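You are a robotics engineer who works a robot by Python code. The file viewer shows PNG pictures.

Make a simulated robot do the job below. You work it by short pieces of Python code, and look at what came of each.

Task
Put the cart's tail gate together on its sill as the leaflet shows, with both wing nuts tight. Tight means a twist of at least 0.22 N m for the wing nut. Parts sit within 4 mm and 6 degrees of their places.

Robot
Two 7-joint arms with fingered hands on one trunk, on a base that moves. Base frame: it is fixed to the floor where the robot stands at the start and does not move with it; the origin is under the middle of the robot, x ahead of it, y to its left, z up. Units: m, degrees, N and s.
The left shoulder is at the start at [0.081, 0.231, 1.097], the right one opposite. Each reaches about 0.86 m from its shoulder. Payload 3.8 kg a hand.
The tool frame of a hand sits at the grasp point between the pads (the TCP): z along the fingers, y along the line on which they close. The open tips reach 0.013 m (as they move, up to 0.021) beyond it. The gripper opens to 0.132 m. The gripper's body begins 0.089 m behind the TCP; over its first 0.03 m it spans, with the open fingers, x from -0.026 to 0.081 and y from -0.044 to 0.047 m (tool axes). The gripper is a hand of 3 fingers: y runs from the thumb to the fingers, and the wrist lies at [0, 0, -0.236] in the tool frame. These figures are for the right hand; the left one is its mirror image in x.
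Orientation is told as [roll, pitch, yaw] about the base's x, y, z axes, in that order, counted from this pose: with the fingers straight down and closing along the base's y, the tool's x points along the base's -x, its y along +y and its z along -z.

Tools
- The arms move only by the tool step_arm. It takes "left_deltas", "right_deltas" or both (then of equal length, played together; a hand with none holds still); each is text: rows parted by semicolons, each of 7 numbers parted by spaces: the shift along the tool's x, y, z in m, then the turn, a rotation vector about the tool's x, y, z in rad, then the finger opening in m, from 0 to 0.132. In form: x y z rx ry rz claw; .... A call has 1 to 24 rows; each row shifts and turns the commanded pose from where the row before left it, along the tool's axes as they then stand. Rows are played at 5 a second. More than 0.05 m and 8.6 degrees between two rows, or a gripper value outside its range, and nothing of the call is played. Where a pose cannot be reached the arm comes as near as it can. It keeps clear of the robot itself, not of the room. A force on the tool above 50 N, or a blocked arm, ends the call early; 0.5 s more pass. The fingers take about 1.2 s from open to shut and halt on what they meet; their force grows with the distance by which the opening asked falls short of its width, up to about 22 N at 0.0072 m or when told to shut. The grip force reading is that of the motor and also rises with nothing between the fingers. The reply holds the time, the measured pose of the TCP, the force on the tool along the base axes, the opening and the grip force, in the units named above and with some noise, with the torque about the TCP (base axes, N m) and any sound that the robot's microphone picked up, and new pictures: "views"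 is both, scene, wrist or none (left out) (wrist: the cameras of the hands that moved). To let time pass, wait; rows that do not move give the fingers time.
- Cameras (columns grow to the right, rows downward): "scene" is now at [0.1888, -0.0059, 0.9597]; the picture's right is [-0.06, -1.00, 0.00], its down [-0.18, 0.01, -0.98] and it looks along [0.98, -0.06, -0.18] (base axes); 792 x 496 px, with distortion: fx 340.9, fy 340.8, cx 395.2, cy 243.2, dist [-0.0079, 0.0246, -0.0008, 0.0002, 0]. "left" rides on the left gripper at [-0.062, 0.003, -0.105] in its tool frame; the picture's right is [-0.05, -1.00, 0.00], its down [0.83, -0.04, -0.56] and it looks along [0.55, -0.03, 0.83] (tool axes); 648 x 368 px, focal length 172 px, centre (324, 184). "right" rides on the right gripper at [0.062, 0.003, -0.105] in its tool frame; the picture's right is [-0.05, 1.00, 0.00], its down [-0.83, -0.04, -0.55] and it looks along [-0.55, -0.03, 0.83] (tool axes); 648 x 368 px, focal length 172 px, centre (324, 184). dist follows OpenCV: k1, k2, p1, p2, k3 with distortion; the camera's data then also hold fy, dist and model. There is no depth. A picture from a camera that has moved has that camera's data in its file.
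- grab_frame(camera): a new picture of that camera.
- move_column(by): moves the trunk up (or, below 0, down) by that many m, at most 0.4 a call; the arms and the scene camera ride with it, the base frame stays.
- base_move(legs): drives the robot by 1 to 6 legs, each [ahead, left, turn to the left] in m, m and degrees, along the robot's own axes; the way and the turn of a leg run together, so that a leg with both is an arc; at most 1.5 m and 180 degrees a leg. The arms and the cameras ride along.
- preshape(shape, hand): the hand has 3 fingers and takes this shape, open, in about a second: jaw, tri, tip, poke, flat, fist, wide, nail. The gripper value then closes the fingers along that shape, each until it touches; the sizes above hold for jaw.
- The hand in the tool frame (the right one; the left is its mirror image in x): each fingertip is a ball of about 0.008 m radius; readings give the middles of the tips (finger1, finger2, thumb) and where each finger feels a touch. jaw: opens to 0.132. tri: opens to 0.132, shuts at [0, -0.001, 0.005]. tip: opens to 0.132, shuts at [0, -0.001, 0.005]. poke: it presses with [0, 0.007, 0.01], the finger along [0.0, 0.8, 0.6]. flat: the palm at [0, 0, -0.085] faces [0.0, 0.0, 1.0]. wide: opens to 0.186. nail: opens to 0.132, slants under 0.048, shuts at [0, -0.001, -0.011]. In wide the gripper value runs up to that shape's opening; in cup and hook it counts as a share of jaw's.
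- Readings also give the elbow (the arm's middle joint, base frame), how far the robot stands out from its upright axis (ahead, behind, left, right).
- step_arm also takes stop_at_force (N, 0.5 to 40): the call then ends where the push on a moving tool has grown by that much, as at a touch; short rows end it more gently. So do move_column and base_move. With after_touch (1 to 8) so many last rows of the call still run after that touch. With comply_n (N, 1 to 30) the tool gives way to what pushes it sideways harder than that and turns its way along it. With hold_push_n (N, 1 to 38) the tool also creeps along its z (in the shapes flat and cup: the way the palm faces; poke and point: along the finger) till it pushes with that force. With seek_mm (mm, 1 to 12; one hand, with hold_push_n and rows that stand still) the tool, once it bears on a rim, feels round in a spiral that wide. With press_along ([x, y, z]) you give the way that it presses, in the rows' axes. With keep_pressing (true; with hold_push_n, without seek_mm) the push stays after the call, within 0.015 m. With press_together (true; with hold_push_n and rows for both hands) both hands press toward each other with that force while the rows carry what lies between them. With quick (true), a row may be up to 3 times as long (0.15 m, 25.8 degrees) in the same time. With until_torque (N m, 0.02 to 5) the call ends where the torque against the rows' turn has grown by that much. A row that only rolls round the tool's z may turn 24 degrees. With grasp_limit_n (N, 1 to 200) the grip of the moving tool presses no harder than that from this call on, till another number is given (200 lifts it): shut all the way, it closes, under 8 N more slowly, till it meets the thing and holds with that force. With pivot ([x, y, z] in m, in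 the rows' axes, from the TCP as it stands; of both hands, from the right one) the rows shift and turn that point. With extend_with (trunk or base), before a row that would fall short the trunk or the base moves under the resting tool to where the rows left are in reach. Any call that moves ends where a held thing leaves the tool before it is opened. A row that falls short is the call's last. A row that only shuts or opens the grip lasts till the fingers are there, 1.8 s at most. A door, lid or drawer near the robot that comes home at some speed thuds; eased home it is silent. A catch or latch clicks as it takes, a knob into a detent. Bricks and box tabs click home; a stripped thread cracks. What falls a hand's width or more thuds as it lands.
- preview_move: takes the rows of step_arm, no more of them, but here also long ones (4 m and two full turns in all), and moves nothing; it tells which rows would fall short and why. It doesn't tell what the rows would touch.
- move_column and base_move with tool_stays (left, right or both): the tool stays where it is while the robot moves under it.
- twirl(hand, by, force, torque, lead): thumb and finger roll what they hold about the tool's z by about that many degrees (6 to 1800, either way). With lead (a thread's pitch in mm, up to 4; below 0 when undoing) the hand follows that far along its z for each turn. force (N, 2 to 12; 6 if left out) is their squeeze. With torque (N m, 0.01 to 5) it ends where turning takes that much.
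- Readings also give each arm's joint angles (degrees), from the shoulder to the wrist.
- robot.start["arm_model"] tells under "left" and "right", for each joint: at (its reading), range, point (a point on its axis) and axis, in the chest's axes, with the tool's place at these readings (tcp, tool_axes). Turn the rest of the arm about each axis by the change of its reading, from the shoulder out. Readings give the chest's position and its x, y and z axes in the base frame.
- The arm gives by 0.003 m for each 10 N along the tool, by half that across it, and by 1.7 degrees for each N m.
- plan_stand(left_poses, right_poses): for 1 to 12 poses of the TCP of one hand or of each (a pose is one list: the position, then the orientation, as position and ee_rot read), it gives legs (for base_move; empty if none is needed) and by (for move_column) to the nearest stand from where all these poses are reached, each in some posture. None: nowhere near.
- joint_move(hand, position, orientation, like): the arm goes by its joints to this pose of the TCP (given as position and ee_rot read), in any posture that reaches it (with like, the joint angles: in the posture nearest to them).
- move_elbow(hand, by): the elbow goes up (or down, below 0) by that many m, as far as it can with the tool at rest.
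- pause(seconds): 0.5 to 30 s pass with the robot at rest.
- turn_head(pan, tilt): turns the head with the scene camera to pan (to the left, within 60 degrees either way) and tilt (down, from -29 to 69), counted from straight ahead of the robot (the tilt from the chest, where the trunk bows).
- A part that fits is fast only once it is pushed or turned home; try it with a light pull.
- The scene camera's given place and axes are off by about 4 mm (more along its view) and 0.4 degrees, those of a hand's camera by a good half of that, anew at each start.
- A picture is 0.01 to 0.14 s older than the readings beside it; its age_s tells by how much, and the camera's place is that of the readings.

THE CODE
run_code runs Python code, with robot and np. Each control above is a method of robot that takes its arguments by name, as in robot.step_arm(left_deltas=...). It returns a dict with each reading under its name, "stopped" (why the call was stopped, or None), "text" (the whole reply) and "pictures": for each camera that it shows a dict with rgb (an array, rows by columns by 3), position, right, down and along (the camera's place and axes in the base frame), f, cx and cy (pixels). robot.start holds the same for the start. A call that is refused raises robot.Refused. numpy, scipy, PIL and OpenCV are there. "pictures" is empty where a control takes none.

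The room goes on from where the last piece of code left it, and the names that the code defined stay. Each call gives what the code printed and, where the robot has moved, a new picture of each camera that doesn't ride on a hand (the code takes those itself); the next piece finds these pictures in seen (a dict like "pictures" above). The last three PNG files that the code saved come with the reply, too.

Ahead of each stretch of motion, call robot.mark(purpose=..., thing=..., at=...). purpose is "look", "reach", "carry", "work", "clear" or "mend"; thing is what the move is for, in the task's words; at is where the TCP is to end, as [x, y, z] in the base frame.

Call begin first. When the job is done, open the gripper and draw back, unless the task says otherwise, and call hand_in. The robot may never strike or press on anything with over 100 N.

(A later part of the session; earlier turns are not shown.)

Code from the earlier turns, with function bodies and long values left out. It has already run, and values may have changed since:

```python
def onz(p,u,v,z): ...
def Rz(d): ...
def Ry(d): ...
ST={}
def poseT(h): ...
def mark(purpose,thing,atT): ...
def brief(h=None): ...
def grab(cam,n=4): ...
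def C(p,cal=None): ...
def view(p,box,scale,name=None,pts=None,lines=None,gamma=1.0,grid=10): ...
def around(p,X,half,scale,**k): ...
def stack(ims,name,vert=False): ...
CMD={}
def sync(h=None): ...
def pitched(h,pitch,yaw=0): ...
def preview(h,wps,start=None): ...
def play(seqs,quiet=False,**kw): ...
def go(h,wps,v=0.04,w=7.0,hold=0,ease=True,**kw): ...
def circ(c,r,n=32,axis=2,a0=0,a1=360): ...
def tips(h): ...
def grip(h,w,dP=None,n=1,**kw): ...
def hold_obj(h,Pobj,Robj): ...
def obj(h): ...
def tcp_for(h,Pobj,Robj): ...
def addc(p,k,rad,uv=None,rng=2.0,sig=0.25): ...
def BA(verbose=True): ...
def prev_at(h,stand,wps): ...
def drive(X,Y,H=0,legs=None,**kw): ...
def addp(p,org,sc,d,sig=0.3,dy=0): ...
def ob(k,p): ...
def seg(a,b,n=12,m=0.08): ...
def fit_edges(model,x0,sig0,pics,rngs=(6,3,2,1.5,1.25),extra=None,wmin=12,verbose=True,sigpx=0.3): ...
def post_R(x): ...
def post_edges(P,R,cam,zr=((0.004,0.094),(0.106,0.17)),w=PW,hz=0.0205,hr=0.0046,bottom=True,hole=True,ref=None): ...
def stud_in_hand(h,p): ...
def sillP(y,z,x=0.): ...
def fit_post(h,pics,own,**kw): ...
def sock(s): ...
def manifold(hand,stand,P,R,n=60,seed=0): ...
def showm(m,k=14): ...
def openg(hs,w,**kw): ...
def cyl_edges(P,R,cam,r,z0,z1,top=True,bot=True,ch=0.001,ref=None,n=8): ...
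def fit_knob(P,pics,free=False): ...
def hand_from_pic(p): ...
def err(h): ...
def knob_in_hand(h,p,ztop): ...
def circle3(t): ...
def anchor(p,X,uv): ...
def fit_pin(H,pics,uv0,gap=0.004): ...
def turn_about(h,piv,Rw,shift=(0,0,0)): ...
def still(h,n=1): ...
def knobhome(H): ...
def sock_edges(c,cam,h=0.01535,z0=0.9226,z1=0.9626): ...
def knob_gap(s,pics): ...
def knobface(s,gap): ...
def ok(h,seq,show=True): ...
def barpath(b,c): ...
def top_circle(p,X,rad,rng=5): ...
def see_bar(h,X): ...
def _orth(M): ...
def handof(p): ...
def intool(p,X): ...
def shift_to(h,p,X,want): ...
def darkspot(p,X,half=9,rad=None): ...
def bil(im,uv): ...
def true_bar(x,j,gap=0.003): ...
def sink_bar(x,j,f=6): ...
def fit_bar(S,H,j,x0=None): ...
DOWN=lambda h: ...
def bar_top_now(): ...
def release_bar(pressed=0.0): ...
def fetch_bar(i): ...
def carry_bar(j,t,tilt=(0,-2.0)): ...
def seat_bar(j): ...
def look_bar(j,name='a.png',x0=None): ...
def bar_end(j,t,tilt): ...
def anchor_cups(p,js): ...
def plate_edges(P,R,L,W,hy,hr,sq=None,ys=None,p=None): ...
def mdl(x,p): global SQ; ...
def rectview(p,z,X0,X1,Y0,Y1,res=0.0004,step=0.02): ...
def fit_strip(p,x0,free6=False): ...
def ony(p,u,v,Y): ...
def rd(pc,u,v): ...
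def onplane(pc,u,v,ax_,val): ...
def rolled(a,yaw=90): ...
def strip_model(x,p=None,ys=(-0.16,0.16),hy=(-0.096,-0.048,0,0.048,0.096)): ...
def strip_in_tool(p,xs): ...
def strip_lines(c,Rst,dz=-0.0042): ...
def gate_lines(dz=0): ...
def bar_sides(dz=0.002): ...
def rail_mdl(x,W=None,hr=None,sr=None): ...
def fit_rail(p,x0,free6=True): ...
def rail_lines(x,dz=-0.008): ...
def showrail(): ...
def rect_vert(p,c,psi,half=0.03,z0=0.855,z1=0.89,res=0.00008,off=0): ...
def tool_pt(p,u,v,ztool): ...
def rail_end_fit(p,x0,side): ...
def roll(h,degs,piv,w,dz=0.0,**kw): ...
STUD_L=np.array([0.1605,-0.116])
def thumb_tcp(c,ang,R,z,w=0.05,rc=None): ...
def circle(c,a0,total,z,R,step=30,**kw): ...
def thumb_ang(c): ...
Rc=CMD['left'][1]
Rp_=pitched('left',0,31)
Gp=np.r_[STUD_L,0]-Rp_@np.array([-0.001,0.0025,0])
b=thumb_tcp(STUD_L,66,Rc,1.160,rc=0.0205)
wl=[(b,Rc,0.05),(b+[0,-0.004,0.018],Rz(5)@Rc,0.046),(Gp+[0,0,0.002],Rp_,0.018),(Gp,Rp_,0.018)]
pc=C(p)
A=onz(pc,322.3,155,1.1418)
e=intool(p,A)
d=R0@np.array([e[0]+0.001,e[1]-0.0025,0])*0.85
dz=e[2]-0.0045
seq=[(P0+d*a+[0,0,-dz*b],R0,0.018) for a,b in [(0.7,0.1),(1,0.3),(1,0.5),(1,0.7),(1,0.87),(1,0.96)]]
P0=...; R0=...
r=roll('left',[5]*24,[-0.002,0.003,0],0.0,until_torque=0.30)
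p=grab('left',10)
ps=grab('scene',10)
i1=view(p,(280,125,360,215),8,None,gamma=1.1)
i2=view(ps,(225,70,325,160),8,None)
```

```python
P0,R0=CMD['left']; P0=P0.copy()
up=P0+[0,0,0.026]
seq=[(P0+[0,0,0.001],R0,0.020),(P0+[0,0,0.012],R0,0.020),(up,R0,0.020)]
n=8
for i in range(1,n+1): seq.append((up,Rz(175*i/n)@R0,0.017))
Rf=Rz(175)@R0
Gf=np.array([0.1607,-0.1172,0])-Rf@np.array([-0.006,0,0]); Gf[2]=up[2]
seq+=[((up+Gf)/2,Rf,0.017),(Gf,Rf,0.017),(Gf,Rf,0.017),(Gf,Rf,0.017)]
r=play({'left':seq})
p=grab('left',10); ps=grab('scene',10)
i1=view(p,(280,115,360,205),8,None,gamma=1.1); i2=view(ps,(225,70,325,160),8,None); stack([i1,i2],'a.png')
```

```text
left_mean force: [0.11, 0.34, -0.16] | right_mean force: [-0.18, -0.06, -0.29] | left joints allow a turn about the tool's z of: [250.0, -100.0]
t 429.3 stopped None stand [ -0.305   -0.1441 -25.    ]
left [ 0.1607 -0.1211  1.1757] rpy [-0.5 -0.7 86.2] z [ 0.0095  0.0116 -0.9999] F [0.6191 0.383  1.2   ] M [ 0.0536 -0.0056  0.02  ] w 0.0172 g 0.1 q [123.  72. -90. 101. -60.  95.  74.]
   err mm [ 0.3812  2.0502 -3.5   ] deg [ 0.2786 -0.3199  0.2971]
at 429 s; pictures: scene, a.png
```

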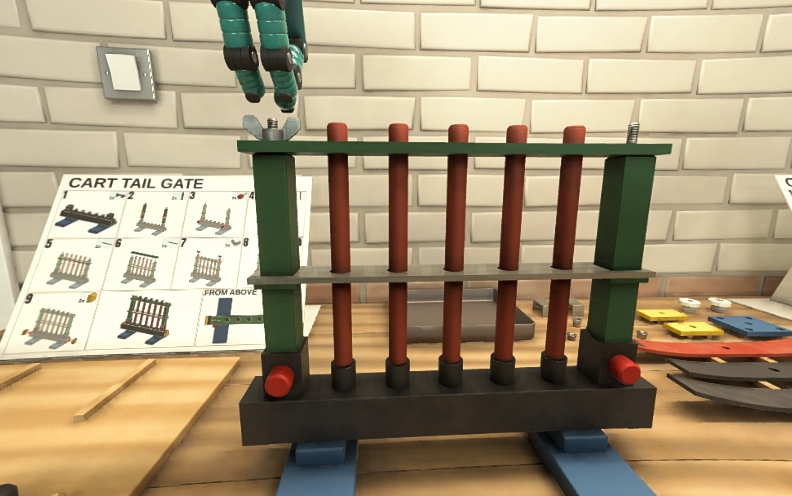

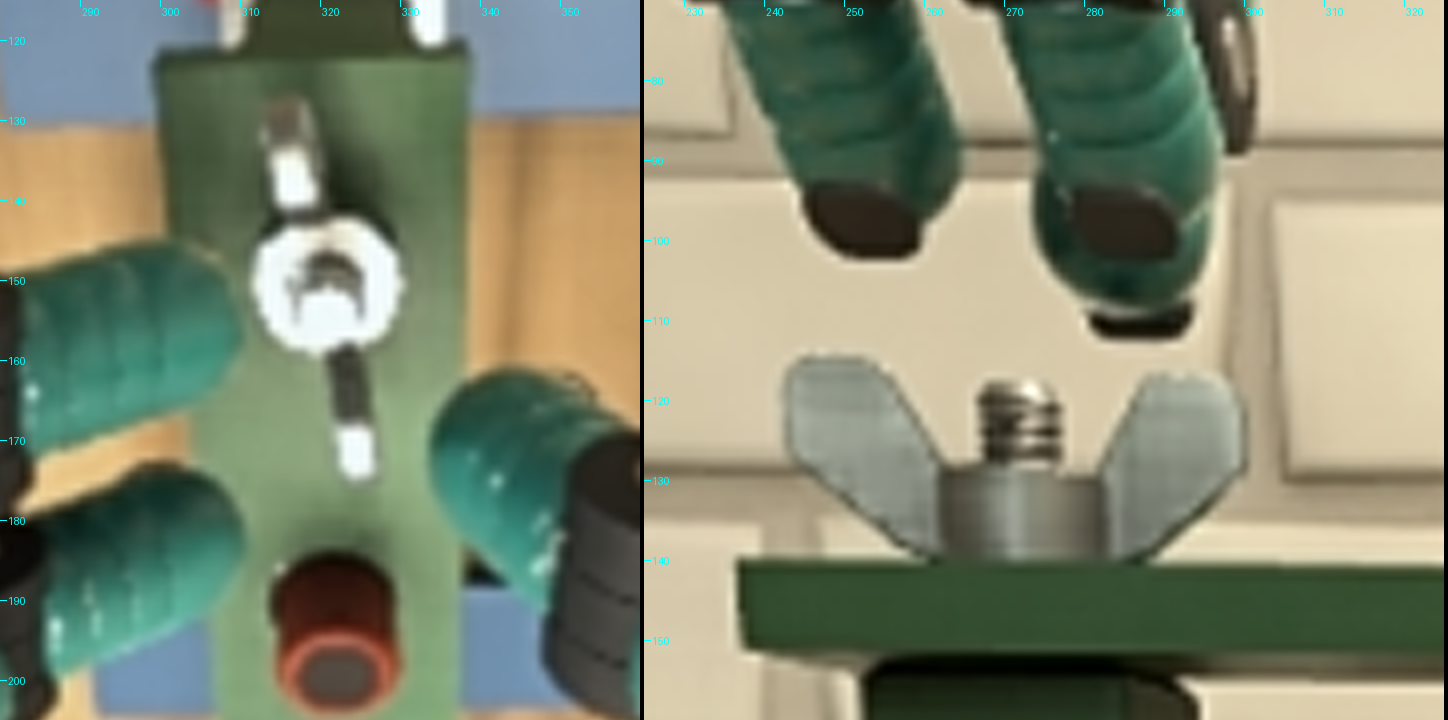

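```python
pc=C(p); A=onz(pc,320.9,150.5,1.1418); e=intool(p,A); print(A,e)
print('T',tool_pt(p,344.5,171.8,0.004),'F1',tool_pt(p,299,156,0.005),'F2',tool_pt(p,299.5,183.3,0.005))
sync('left'); P0,R0=CMD['left']; P0=P0.copy()
R1=pitched('left',0,86.2)
d=R0@np.array([e[0]+0.007,e[1]-0.0,e[2]-0.008]); print(d); d[:2]*=0.85
seq=[(P0+d*[a,a,b],R1,0.017) for a,b in [(0.7,0.1),(1,0.3),(1,0.5),(1,0.7),(1,0.88),(1,1),(1,1),(1,1)]]
ST['left_touch']=None
r=play({'left':seq},stop_at_force=3)
p=grab('left',10); ps=grab('scene',10)
i1=view(p,(280,115,360,205),8,None,gamma=1.1); i2=view(ps,(225,70,325,160),8,None); stack([i1,i2],'a.png')
```

```text
[ 0.1612 -0.1171  1.1418] [-0.0058  0.0008  0.0327]
T [-0.0023 -0.0169  0.004 ] F1 [-0.0126  0.0159  0.005 ] F2 [0.0101 0.0161 0.005 ]
[-0.0006 -0.0009 -0.0247]
left_mean force: [-0.19, 0.25, -0.5] | right_mean force: [0.31, -0.29, -0.12] | left joints allow a turn about the tool's z of: [250.0, -100.0]
t 431.1 stopped None stand [ -0.305   -0.1441 -25.    ]
left [ 0.1601 -0.1246  1.1498] rpy [ 0.1 -0.3 86.2] z [-0.0014  0.0053 -1.    ] F [-0.4267 -0.3286 -1.    ] M [-0.0165 -0.0151  0.02  ] w 0.0172 g 0.0 q [121.  73. -91. 103. -61.  92.  75.]
   err mm [-0.0376 -2.7552 -1.1924] deg [0.306  0.0799 0.0003]
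at 431 s; pictures: scene, a.png
```

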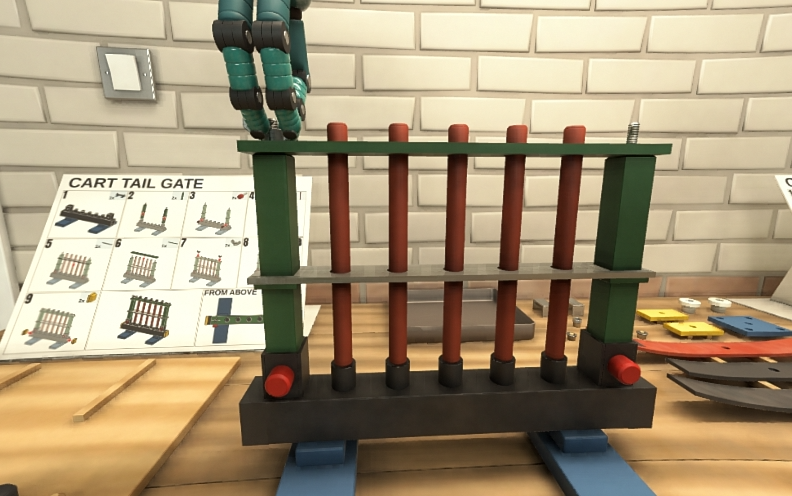

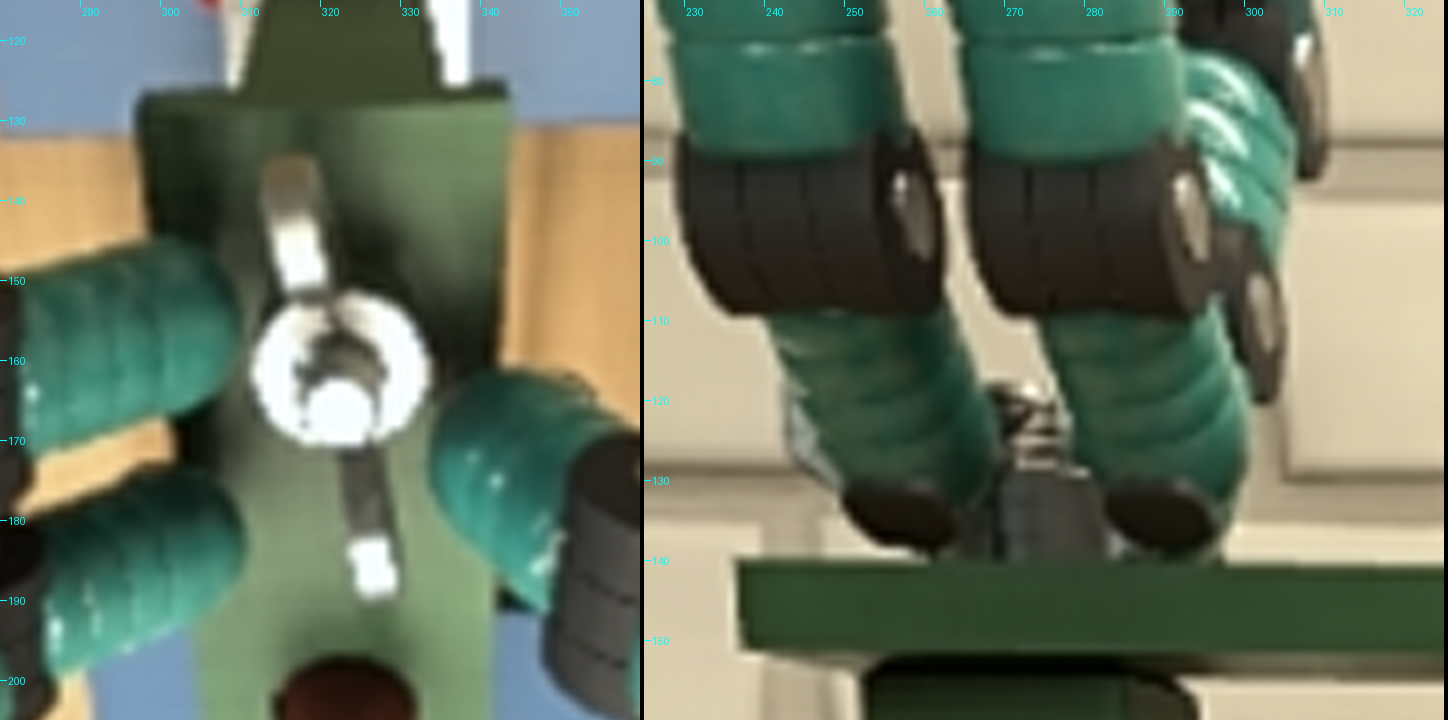

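```python
print(tool_pt(p,322.7,161,0.007))
r=roll('left',[8,8]+[6]*22,[-0.0062,-0.0005,0],0.017,until_torque=0.30)
print(ST['left_fingertips'])
p=grab('left',10); ps=grab('scene',10)
i1=view(p,(280,115,360,205),8,None,gamma=1.1); i2=view(ps,(225,70,325,160),8,None); stack([i1,i2],'a.png')
```

```text
[-0.0086 -0.0007  0.007 ]
['left_touch: [[-0.0161, 0.0136, 0.0063], -, [0.0052, -0.0141, 0.0035]]', "left joints allow a turn about the tool's z of: [150.0, -200.0]", 'stopped in row 17 (left hand): the torque grew by the amount asked; the commanded pose is now the measured one']
t 435.9 stopped stopped in row 17 (left hand): the torque grew by the amount asked; the commanded pose is now the measured one stand [ -0.305   -0.1441 -25.    ]
left [ 0.1553 -0.1152  1.151 ] rpy [ -0.1   0.1 -13.3] z [-0.0021 -0.0013 -1.    ] F [ 0.1052 -1.8409 -0.7   ] M [-0.0027  0.0096  0.26  ] w 0.0172 g 0.0 q [114.  74. -80. 105. -64.  97. -22.]
[[-0.0127, 0.0173, 0.0059], [0.0126, 0.0163, 0.005], [-0.0007, -0.0185, 0.0039]]
at 436 s; pictures: scene, a.png
```

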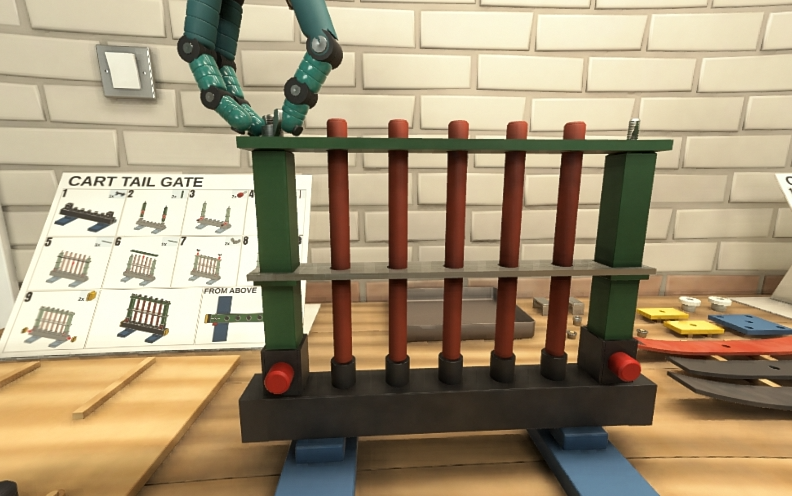

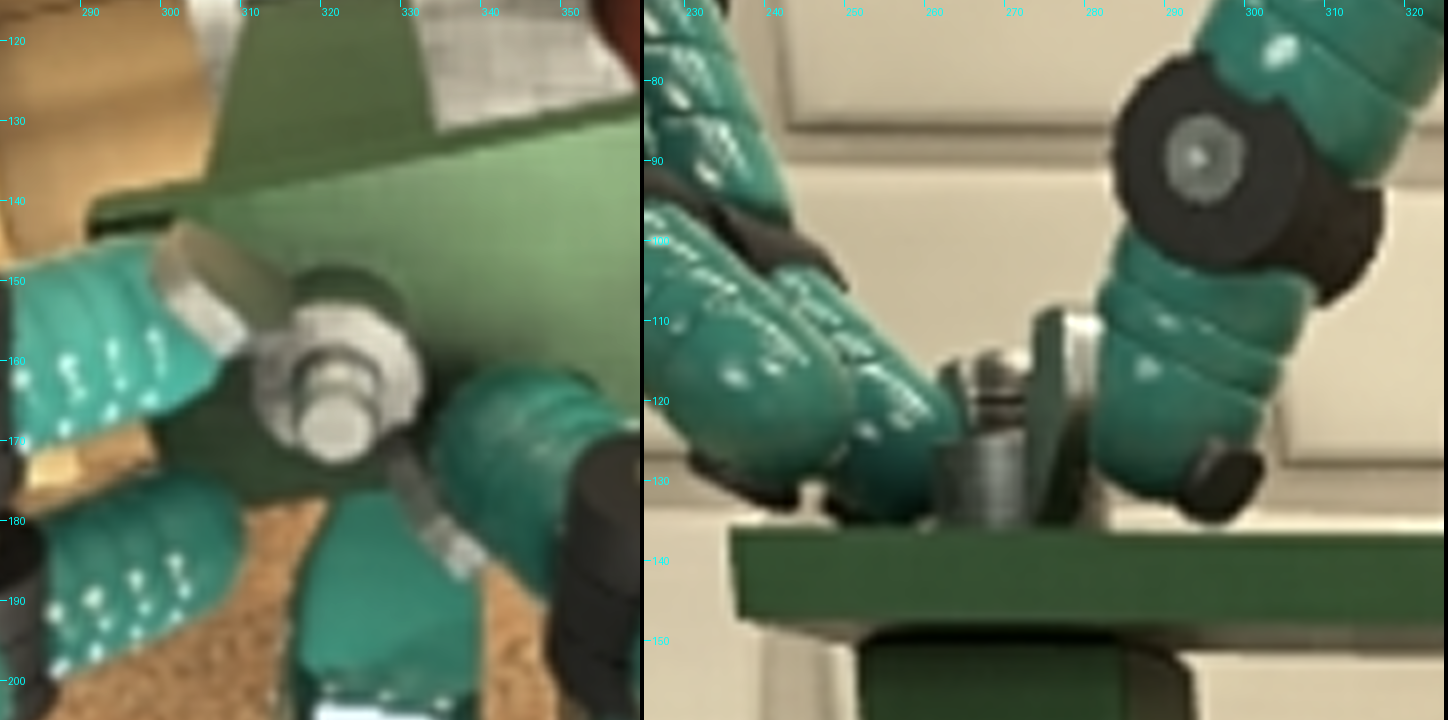

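```python
r=roll('left',[1.5]*10,[-0.0066,-0.0005,0],0.017,until_torque=0.12)
print(ST['left_fingertips'])
p=grab('left',10); ps=grab('scene',10)
i1=view(p,(280,115,360,205),8,None,gamma=1.1); i2=view(ps,(225,70,325,160),8,None); stack([i1,i2],'a.png')
```

```text
['left_touch: [[-0.0152, 0.014, 0.0055], -, [0.0057, -0.0136, 0.0039]]', "left joints allow a turn about the tool's z of: [150.0, -220.0]", 'stopped in row 4 (left hand): the torque grew by the amount asked; the commanded pose is now the measured one']
t 437.1 stopped stopped in row 4 (left hand): the torque grew by the amount asked; the commanded pose is now the measured one stand [ -0.305   -0.1441 -25.    ]
left [ 0.1556 -0.1147  1.1506] rpy [ -0.1   0.2 -17. ] z [-0.0038 -0.0006 -1.    ] F [-0.0999 -1.4832  0.7   ] M [0.0454 0.0232 0.31  ] w 0.0192 g 0.0 q [113.  74. -79. 105. -64.  97. -25.]
[[-0.0116, 0.0175, 0.0055], [0.0126, 0.0163, 0.005], [-0.0007, -0.0185, 0.0039]]
at 437 s; pictures: scene, a.png
```

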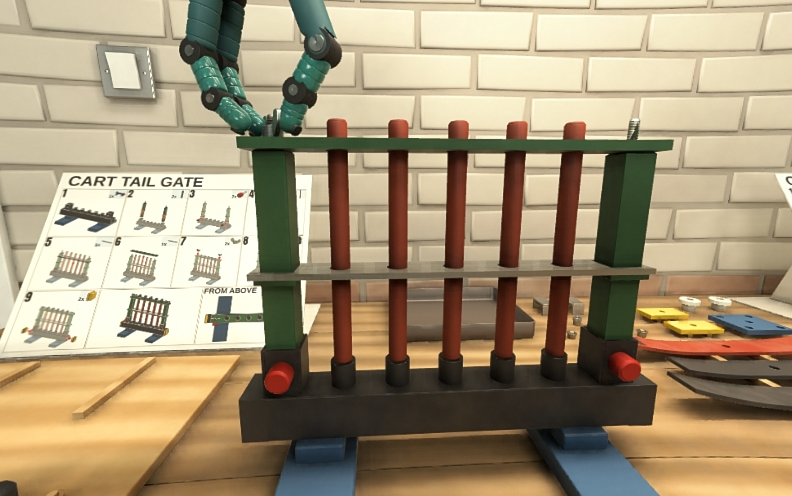

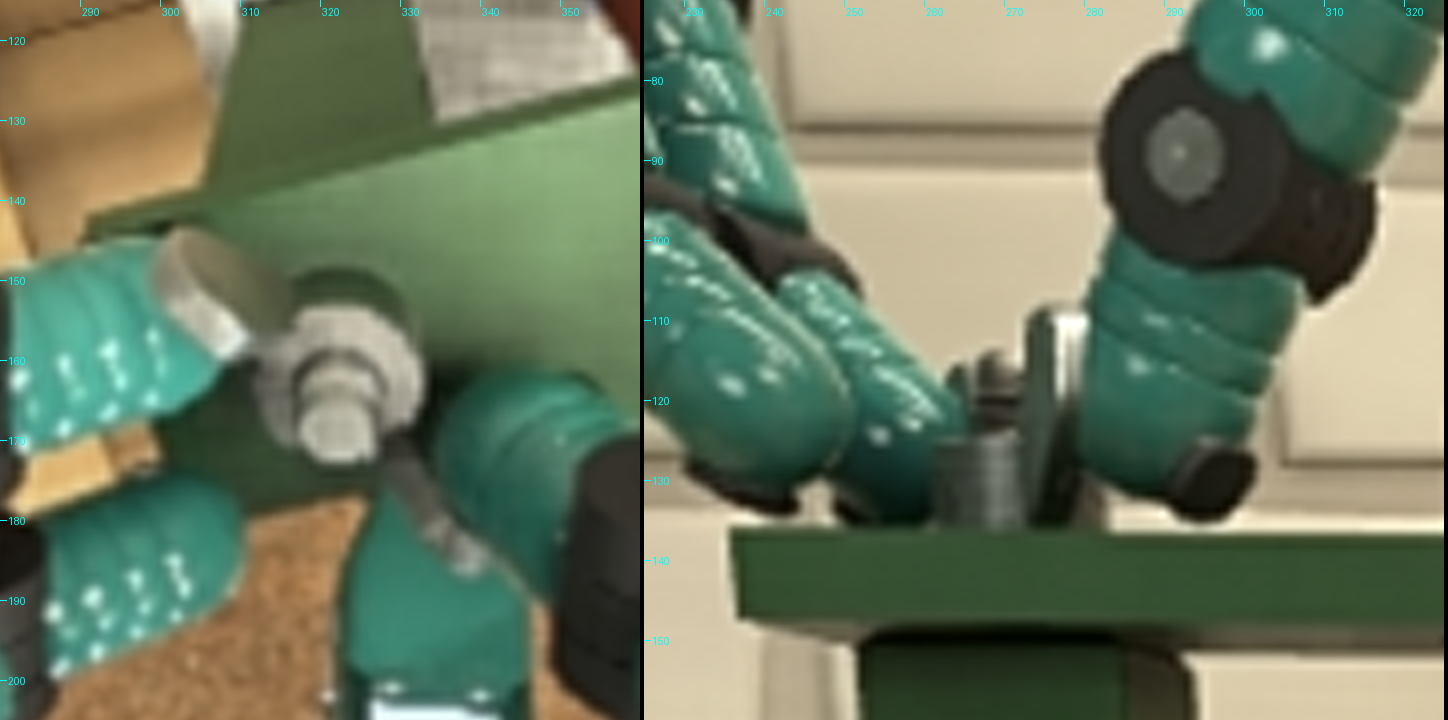

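```python
mark('clear','wing nut',poseT('left')[0]+[0,0,0.03])
r=roll('left',[-8,-10],[-0.0066,-0.0005,0],0.019)
P0,R0=CMD['left']; P0=P0.copy()
Rg=pitched('left',0,78)
NUT2=np.array([0.276,0.3315,0.862])
G=NUT2-Rg@np.array([-0.001,0.003,0])+[0,0,0.046]
mark('reach','wing nut',G-[0,0,0.031])
wl=[(P0+[0,0,0.03],R0,0.019),(np.array([0.175,-0.03,1.185]),pitched('left',0,22),0.019),(np.array([0.235,0.19,1.08]),pitched('left',0,62),0.019),(G+[-0.004,-0.015,0.05],Rg,0.018),(G,Rg,0.018)]
preview('left',[(a,b) for a,b,c in wl])
r=go('left',wl,hold=3)
p=grab('left',12)
i1=view(p,(0,0,648,368),1.6,None); i2=view(p,(285,120,360,200),8,None,gamma=1.3); stack([i1,i2],'a.png')
```

```text
['left_touch: [[-0.0148, 0.0073, 0.0038], -, [0.0019, -0.0082, 0.0043]]', "left joints allow a turn about the tool's z of: [170.0, -190.0]"]
t 438.0 stopped None stand [ -0.305   -0.1441 -25.    ]
left [ 0.1541 -0.1167  1.1498] rpy [0.1 0.3 0.9] z [-0.0053  0.0017 -1.    ] F [ 0.0962  0.0272 -0.8   ] M [ 0.0027 -0.0096  0.03  ] w 0.018 g 0.0 q [114.  74. -80. 105. -63.  96.  -8.]
every row is in reach
left fingertips at the last pose, as now bent (base frame): [[0.855, 0.182, 0.903], [0.84, 0.163, 0.902], [0.873, 0.158, 0.904]]
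left_mean force: [0.09, 0.07, -0.26] | right_mean force: [-0.13, -0.24, -0.29] | left joints allow a turn about the tool's z of: [160.0, -180.0]
t 441.9 stopped None stand [ -0.305   -0.1441 -25.    ]
left [0.2805 0.3276 0.908 ] rpy [-0.2  0.2 77.6] z [ 0.0027 -0.0042 -1.    ] F [ 0.4666 -0.1798  0.    ] M [ 0.0165  0.0151 -0.01  ] w 0.0194 g 0.1 q [  80.  101. -107.   71.  -61.   63.  -10.]
   err mm [ 1.7854 -2.3446 -0.    ] deg [-0.2377 -0.1532 -0.3997]
at 442 s; pictures: scene, a.png
```

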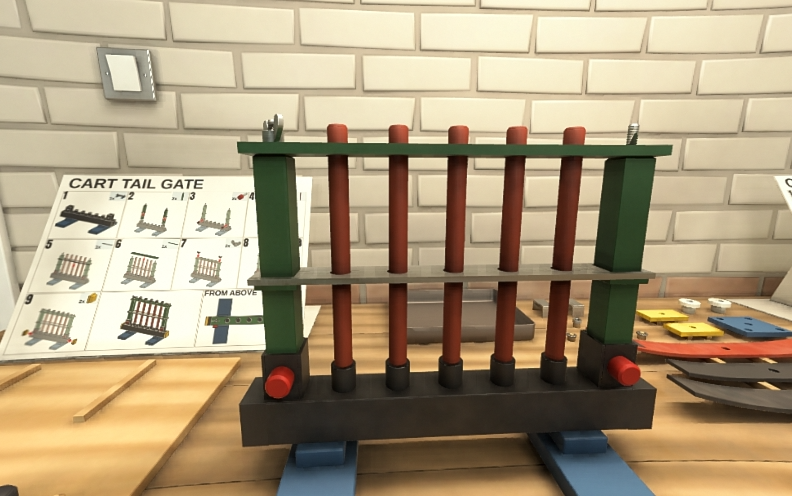

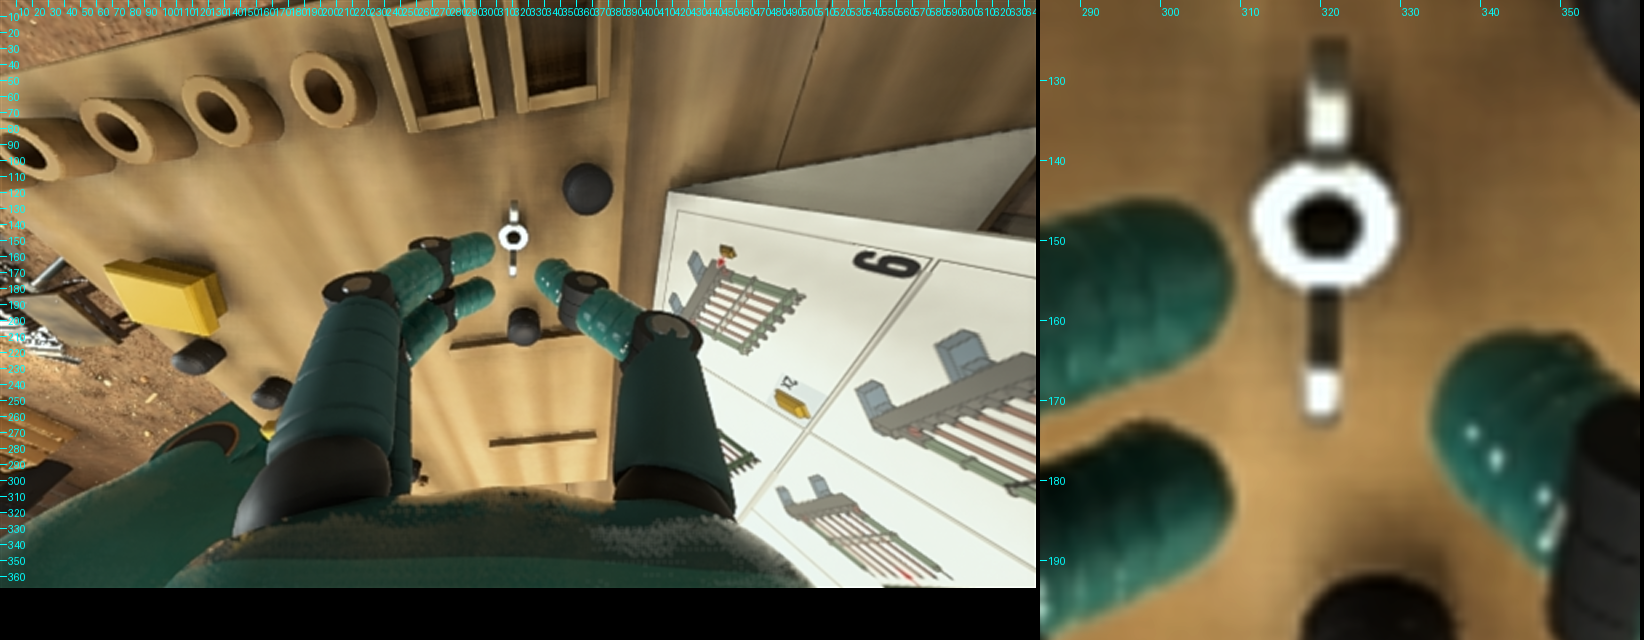

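```python
pc=C(p); A=onz(pc,320.7,148,0.8705); e=intool(p,A); print(A,e)
for nm,u,v in [('cap c',367,118),('cap b',327.5,205)]: print(nm,onz(pc,u,v,0.875).round(4))
sync('left'); P0,R0=CMD['left']; P0=P0.copy()
d=R0@np.array([e[0]+0.0015,e[1]-0.003,0])*0.9
seq=[(P0+d*a+[0,0,-z],R0,0.018) for a,z in [(0.6,0.002),(1,0.006),(1,0.011),(1,0.016),(1,0.021),(1,0.025),(1,0.028),(1,0.031),(1,0.034),(1,0.036)]]
ST['left_touch']=None
r=play({'left':seq},stop_at_force=2.5)
p=grab('left',10); i0=view(p,(280,130,360,210),6,None,gamma=1.2)
P=poseT('left')[0]
if r['stopped'] and P[2]<0.880:
    P0,R0=CMD['left']; P0=P0.copy()
    r=play({'left':[(P0,R0,0.0)]*4},hold_push_n=2.5,grasp_limit_n=10)
    print(ST['left_touch'])
    p=grab('left',10); i1=view(p,(280,130,360,210),6,None,gamma=1.2)
    if ST['left_grip_force']>3 and ST['left_gripper_width']>0.003:
        P0,R0=CMD['left']; P0=P0.copy()
        mark('carry','wing nut',sillP(-0.145,1.16))
        r=play({'left':[(P0+[0,0,d],R0,0.0) for d in (0.004,0.011,0.02,0.032)]})
    p=grab('left',10); i2=view(p,(280,130,360,210),6,None,gamma=1.2); stack([i0,i1,i2],'a.png')
else: stack([i0],'a.png')
```

```text
[0.2802 0.3331 0.8705] [-0.0067  0.001   0.036 ]
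cap c [0.3194 0.3529 0.875 ]
cap b [0.2769 0.2721 0.875 ]
left joints allow a turn about the tool's z of: [160.0, -190.0] | stopped in row 10 (left hand): the force on the tool changed by as much as was asked; the commanded pose now lies on the row's line, as far along as the tool got
t 444.4 stopped stopped in row 10 (left hand): the force on the tool changed by as much as was asked; the commanded pose now lies on the row's line, as far along as the tool got stand [ -0.305   -0.1441 -25.    ]
left [0.2845 0.3325 0.8799] rpy [-0.7  0.  77.6] z [ 0.0119 -0.0026 -0.9999] F [ 0.5483 -0.4684  0.2   ] M [-0.0151  0.0165  0.06  ] w 0.0194 g 0.0 q [  75.   98. -108.   68.  -58.   59.  -13.]
   err mm [0. 0. 0.] deg [0. 0. 0.]
left_mean force: [0.48, -0.45, 2.37] | left_touch: [[-0.0096, 0.0013, 0.0059], [0.0087, 0.0024, 0.0082], [0.0003, -0.0073, 0.0115]] | right_mean force: [-0.08, 0.07, 0.05] | left joints allow a turn about the tool's z of: [160.0, -190.0]
t 446.4 stopped None stand [ -0.305   -0.1441 -25.    ]
left [0.2853 0.3309 0.8825] rpy [-0.9  0.5 77.6] z [ 0.0135 -0.0119 -0.9998] F [ 0.4756 -2.0479  4.3   ] M [-0.0481 -0.0136 -0.01  ] w 0.0012 g 9.9 q [  75.   98. -107.   68.  -57.   60.  -13.]
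   err mm [0. 0. 0.] deg [0. 0. 0.]
[[-0.0096, 0.0013, 0.0059], [0.0087, 0.0024, 0.0082], [0.0003, -0.0073, 0.0115]]
at 446 s; pictures: scene, a.png
```

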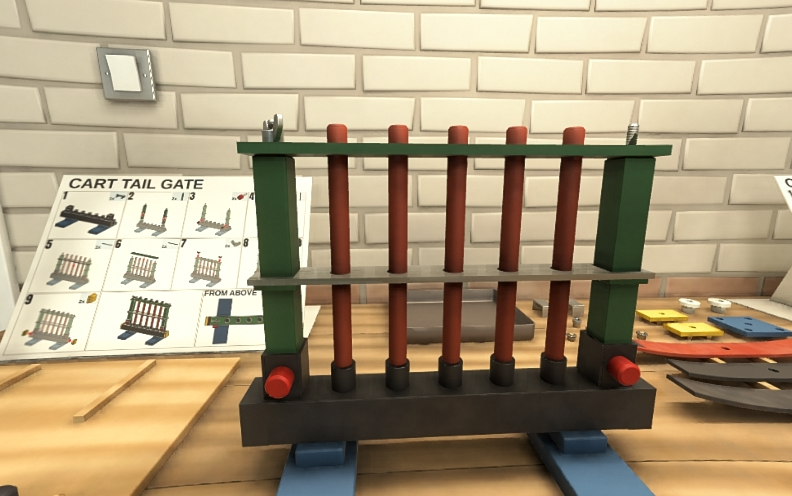

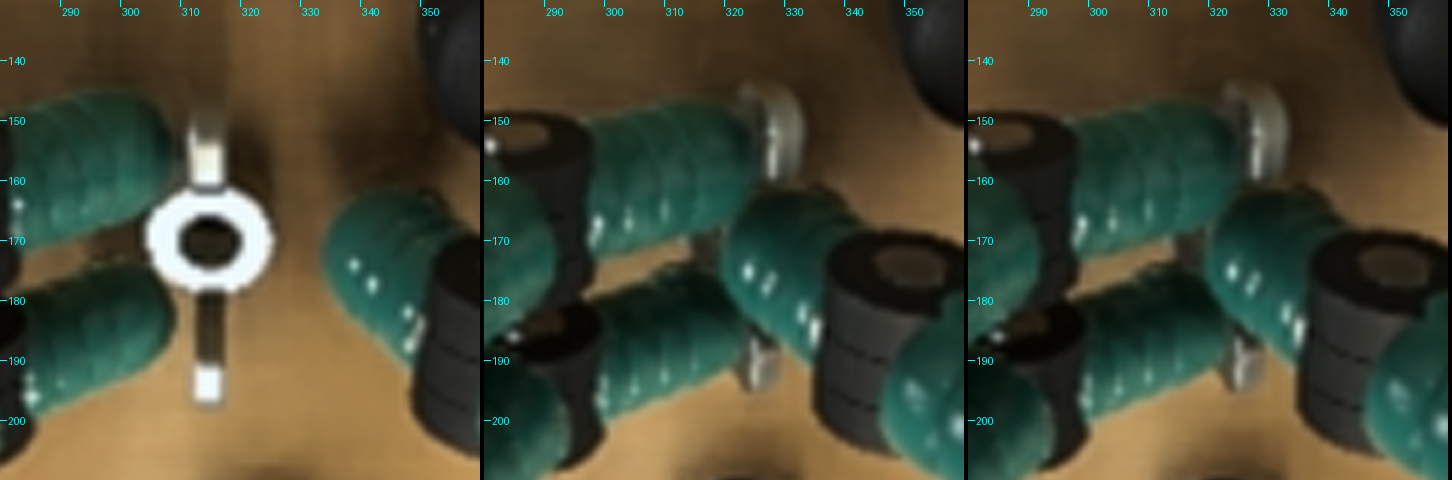

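```python
P0,R0=CMD['left']; P0=P0.copy()
mark('mend','wing nut',P0+[0,0,-0.006])
r=play({'left':[(P0+[0,0,0.001],R0,0.006),(P0+[0,0,0.001],R0,0.011),(P0+[0,0,0.001],R0,0.016),(P0+[0,0,0.001],R0,0.020),(P0+[0,0,0.001],R0,0.020)]})
p=grab('left',10); view(p,(280,130,360,210),8,'a.png',gamma=1.2)
```

```text
left_mean force: [-0.08, -0.07, 0.22] | left_touch: [[-0.0159, 0.0155, 0.014], -, -] | right_mean force: [0.01, -0.12, -0.25] | left joints allow a turn about the tool's z of: [160.0, -190.0]
t 448.9 stopped None stand [ -0.305   -0.1441 -25.    ]
left [0.2825 0.3311 0.878 ] rpy [-0.8  0.5 77.6] z [ 0.0118 -0.0115 -0.9999] F [0.138  0.2469 1.9   ] M [ 0.0069  0.0123 -0.01  ] w 0.0211 g 0.0 q [  74.   98. -107.   68.  -57.   59.  -13.]
   err mm [-2.774   0.2543 -5.5   ] deg [ 0.0215  0.0977 -0.0009]
at 449 s; pictures: scene, a.png
```

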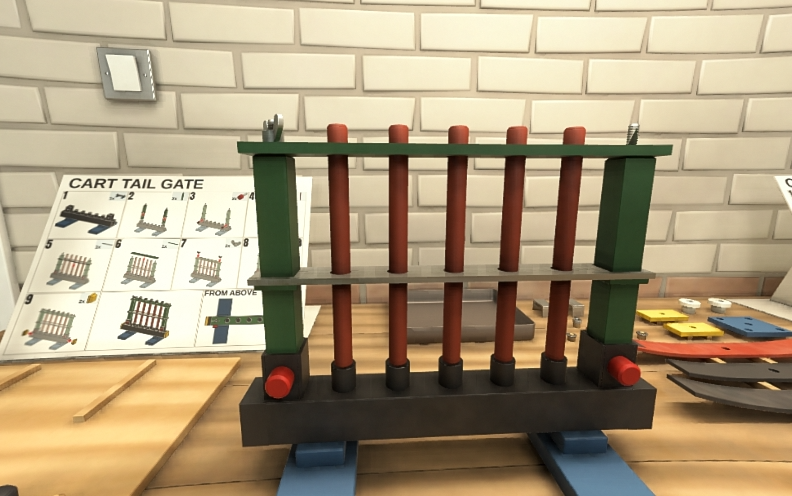

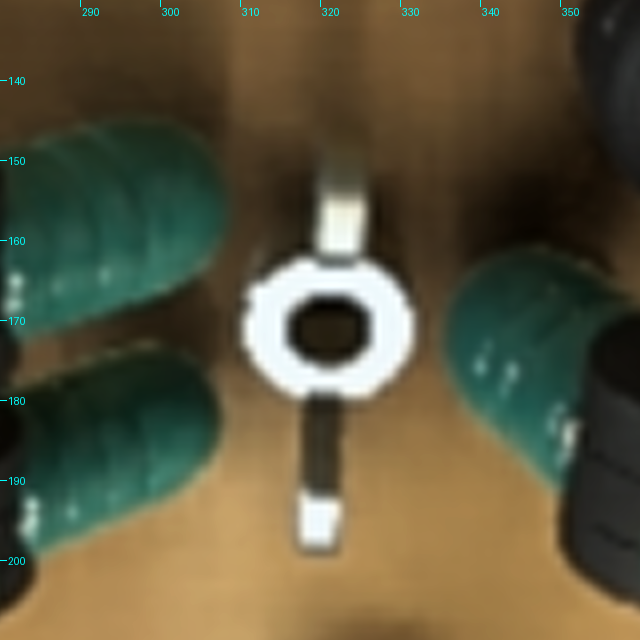

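```python
sync('left'); P0,R0=CMD['left']; P0=P0.copy()
R1=Rz(-12.4)@Ry(1.5)@pitched('left',0,90); print(R1[:,2])
Q=P0+R0@np.array([0,-0.0015,0])
r=play({'left':[(Q,R1,0.018)]*3},hold_push_n=4)
print(ST['left_touch'])
P0,R0=CMD['left']; P0=P0.copy()
r=play({'left':[(P0,R0,0.0)]*4},hold_push_n=4,grasp_limit_n=8)
print(ST['left_touch'],ST['left_fingertips'])
p=grab('left',10); i1=view(p,(280,130,360,210),8,None,gamma=1.2)
if ST['left_grip_force']>3 and ST['left_gripper_width']>0.005:
    P0,R0=CMD['left']; P0=P0.copy()
    mark('carry','wing nut',sillP(-0.145,1.16))
    r=play({'left':[(P0+[0,0,d],R0,0.0) for d in (0.005,0.012,0.021,0.034)]})
    print(ST['left_touch'])
p=grab('left',10); i2=view(p,(280,130,360,210),8,None,gamma=1.2); stack([i1,i2],'a.png')
```

```text
[-0.0256  0.0056 -0.9997]
left_mean force: [-0.46, 0.05, 3.31] | left_touch: [[-0.0104, 0.0153, 0.0146], [0.0125, 0.0159, 0.0154], [0.0008, -0.0182, 0.0145]] | right_mean force: [0.27, 0.02, -0.03] | left joints allow a turn about the tool's z of: [160.0, -190.0]
t 450.0 stopped None stand [ -0.305   -0.1441 -25.    ]
left [0.2849 0.3323 0.8756] rpy [ 1.   0.  77.8] z [-0.0171  0.0037 -0.9998] F [-0.8805 -0.5609  6.4   ] M [-0.018  -0.0467 -0.03  ] w 0.0166 g 0.0 q [  75.   96. -107.   65.  -57.   61.  -13.]
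   err mm [0. 0. 0.] deg [0. 0. 0.]
[[-0.0104, 0.0153, 0.0146], [0.0125, 0.0159, 0.0154], [0.0008, -0.0182, 0.0145]]
left_mean force: [1.32, -0.35, 4.84] | left_touch: [[-0.0079, 0.0067, 0.0048], [0.0084, 0.0076, 0.0057], [0.0011, -0.007, 0.0055]] | right_mean force: [0.3, -0.23, 0.05] | left joints allow a turn about the tool's z of: [160.0, -190.0]
t 451.2 stopped None stand [ -0.305   -0.1441 -25.    ]
left [0.2852 0.3318 0.8755] rpy [ 1.  -0.1 77.7] z [-0.0167  0.0054 -0.9998] F [ 0.3558 -0.5229  2.7   ] M [ 0.0163 -0.0577 -0.04  ] w 0.0071 g 8.3 q [  75.   96. -107.   66.  -58.   61.  -13.]
   err mm [0. 0. 0.] deg [0. 0. 0.]
[[-0.0079, 0.0067, 0.0048], [0.0084, 0.0076, 0.0057], [0.0011, -0.007, 0.0055]] [[-0.0119, 0.0101, 0.0051], [0.0114, 0.0113, 0.0049], [-0.0001, -0.0121, 0.0042]]
left_touch: [[-0.0081, 0.0062, 0.0047], [0.0088, 0.0068, 0.0051], [0.0009, -0.0046, 0.0045]] | left joints allow a turn about the tool's z of: [160.0, -180.0]
t 452.4 stopped None stand [ -0.305   -0.1441 -25.    ]
left [0.2836 0.333  0.9093] rpy [ 1.1 -0.1 77.7] z [-0.0184  0.0058 -0.9998] F [-0.4684 -0.5483 -1.    ] M [ 0.0192  0.0054 -0.02  ] w 0.0072 g 8.3 q [  78.   99. -106.   67.  -60.   66.  -12.]
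   err mm [-1.5903  1.2128 -0.2   ] deg [0.0213 0.0977 0.0002]
[[-0.0081, 0.0062, 0.0047], [0.0088, 0.0068, 0.0051], [0.0009, -0.0046, 0.0045]]
at 452 s; pictures: scene, a.png
```

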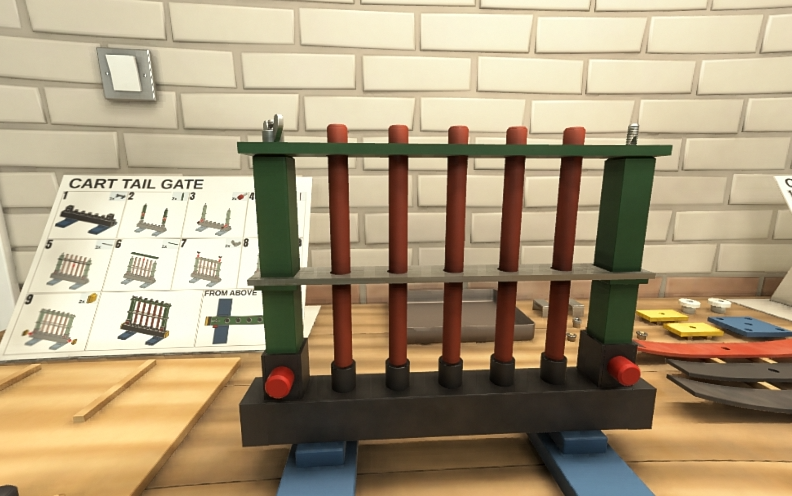

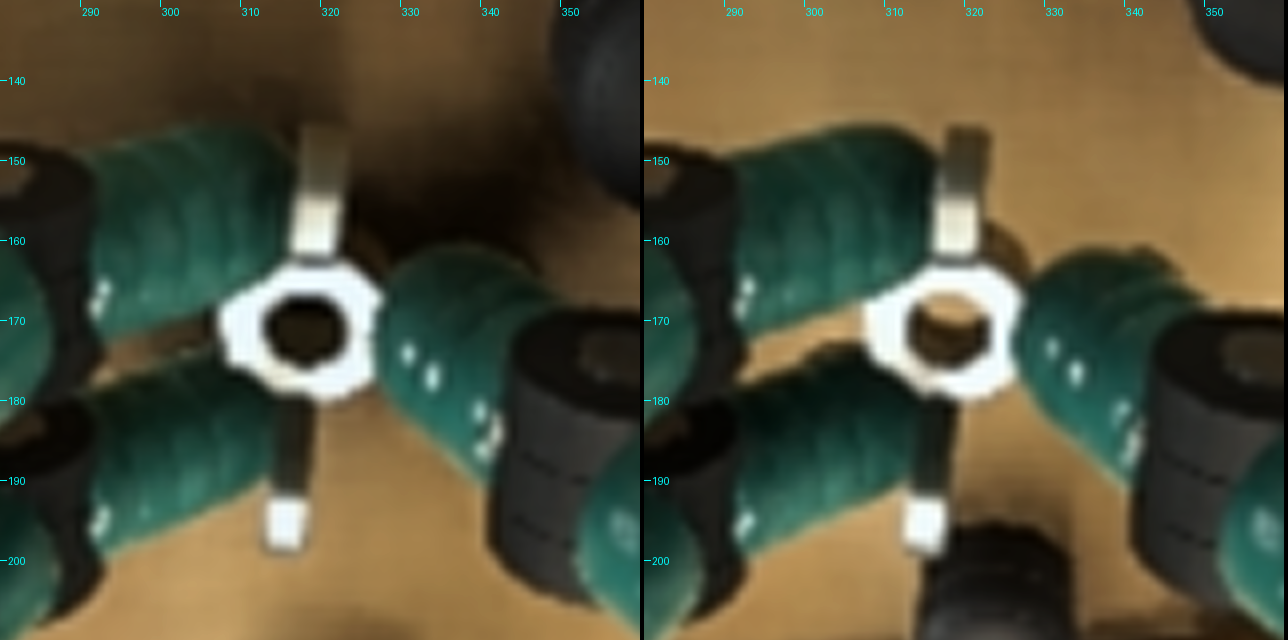

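```python
NT=tool_pt(p,318,171.3,0.005); print(NT)
sync('left'); P0,R0=CMD['left']; P0=P0.copy()
Rn=Rz(100-77.7)@R0
STR=sillP(-0.145,1.152); print(STR)
G=STR-Rn@np.array([NT[0],NT[1],0.0144])+[0,0,0.010]; print(G)
wl=[(np.array([0.262,0.28,1.02]),R0,0.0),(np.array([0.215,0.05,1.19]),Rz(10)@R0,0.0),(np.array([0.17,-0.25,1.205]),Rn,0.0),(G+[0,0.03,0.014],Rn,0.0),(G,Rn,0.0)]
base=[(a,b) for a,b,c in wl]
Pz=G-[0,0,0.025]
preview('left',base+[(Pz,Rn)]+[(Pz,Rz(-a)@Rn) for a in (80,160,240)])
for yw in (-90,90,180):
    R=pitched('left',0,yw); print(yw)
    pre=base+[(Pz,Rn)]+([(Pz,Rz(-a)@Rn) for a in (80,160,190)] if yw==-90 else [])
    preview('left',pre+[(thumb_tcp(STR,a,R,1.154),R) for a in (90,30,-30,-90,-150,-210)])
```

```text
[-0.0011  0.0023  0.005 ]
[ 0.163  -0.4071  1.152 ]
[ 0.1658 -0.4078  1.1764]
left hand would fall short: row 5 (row 5: the arm is stretched; short by 0.007 m and 0.0 degrees; another posture of the arm reaches the last pose; with extend_with the robot looks for a place from which the rows are in reach)
left fingertips at the last pose, as now bent (base frame): [[0.549, -0.531, 1.144], [0.571, -0.523, 1.143], [0.55, -0.506, 1.144]]
-90
left hand would fall short: row 5, 11, 12, 13, 14 (row 5: the arm is stretched; short by 0.007 m and 0.0 degrees; another posture of the arm reaches the last pose; with extend_with the robot looks for a place from which the rows are in reach)
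left fingertips at the last pose, as now bent (base frame): [[0.578, -0.524, 1.146], [0.586, -0.502, 1.146], [0.56, -0.507, 1.147]]
90
left hand would fall short: row 5 (row 5: the arm is stretched; short by 0.007 m and 0.0 degrees; another posture of the arm reaches the last pose; with extend_with the robot looks for a place from which the rows are in reach)
left fingertips at the last pose, as now bent (base frame): [[0.501, -0.478, 1.147], [0.492, -0.5, 1.147], [0.518, -0.495, 1.148]]
180
left hand would fall short: row 5, 7, 8, 9, 10, 11, 12 (row 5: the arm is stretched; short by 0.007 m and 0.0 degrees; another posture of the arm reaches the last pose; with extend_with the robot looks for a place from which the rows are in reach)
left fingertips at the last pose, as now bent (base frame): [[0.516, -0.54, 1.146], [0.538, -0.548, 1.146], [0.533, -0.522, 1.147]]
at 452 s; pictures: scene
```

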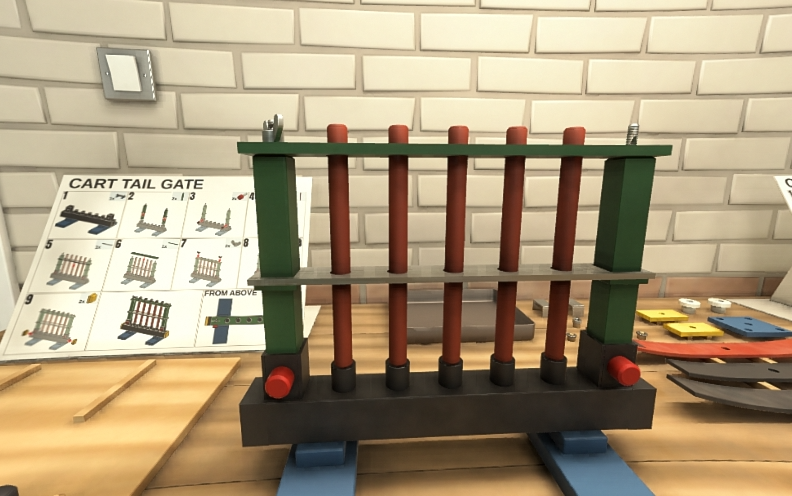

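```python
mark('carry','wing nut',G)
wl=[(np.array([0.262,0.28,1.02]),R0,0.0),(np.array([0.215,0.05,1.185]),Rz(10)@R0,0.0),(np.array([0.175,-0.17,1.205]),Rn,0.0),(np.array([0.166,-0.296,1.198]),Rn,0.0)]
r=go('left',wl)
r=drive(-0.305,-0.254,-25); sync()
brief('left')
r=go('left',[(G,Rn,0.0)],v=0.012,hold=3)
p=grab('left',12); ps=grab('scene',10); pcs=C(ps)
i1=view(p,(280,110,360,200),8,None,gamma=1.2,lines=[circ(sillP(-0.145,1.1495),0.004)]); i2=around(ps,sillP(-0.145,1.155),45,8,name=None); stack([i1,i2],'a.png')
```

```text
left_touch: [[-0.0079, 0.0053, 0.0047], [0.0087, 0.0059, 0.0048], [0.0009, -0.0064, 0.0038]] | left joints allow a turn about the tool's z of: [260.0, -90.0]
t 456.9 stopped None stand [ -0.305   -0.1441 -25.    ]
left [ 0.1711 -0.2979  1.1973] rpy [  1.5   0.  100.1] z [-0.0258 -0.0046 -0.9997] F [-1.4542  0.7317 -0.7   ] M [-0.0178  0.0261  0.03  ] w 0.0076 g 8.3 q [120.  40. -83.  64. -63. 101.  87.]
   err mm [ 5.069  -1.8756 -0.7   ] deg [-0.1683  0.3764  0.1003]
stand [ -0.3043  -0.2534 -25.    ] stopped None
t 459.0 stopped None stand [ -0.3043  -0.2534 -25.    ]
left [ 0.1698 -0.4056  1.1967] rpy [  1.2  -0.4 100.3] z [-0.0219  0.0031 -0.9998] F [ 0.8641 -0.483  -0.9   ] M [-0.0247  0.0138  0.01  ] w 0.0076 g 8.1 q [120.  40. -83.  64. -63. 102.  88.]
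left_mean force: [0.2, 0.03, -0.37] | left_touch: [[-0.0077, 0.0055, 0.0049], [0.0089, 0.0055, 0.0043], [0.0007, -0.0057, 0.0043]] | right_mean force: [-0.18, -0.2, -0.15] | left joints allow a turn about the tool's z of: [260.0, -90.0]
t 460.0 stopped None stand [ -0.3043  -0.2535 -25.    ]
left [ 0.1641 -0.4083  1.185 ] rpy [  0.6   0.4 100.2] z [-0.0091 -0.0087 -0.9999] F [ 0.2741 -0.2342 -0.4   ] M [-0.0274  0.0234  0.03  ] w 0.0076 g 7.6 q [120.  41. -83.  69. -63.  99.  90.]
   err mm [-1.7205 -0.4679  8.6497] deg [-0.4046 -0.5799  0.2013]
at 460 s; pictures: scene, a.png
```

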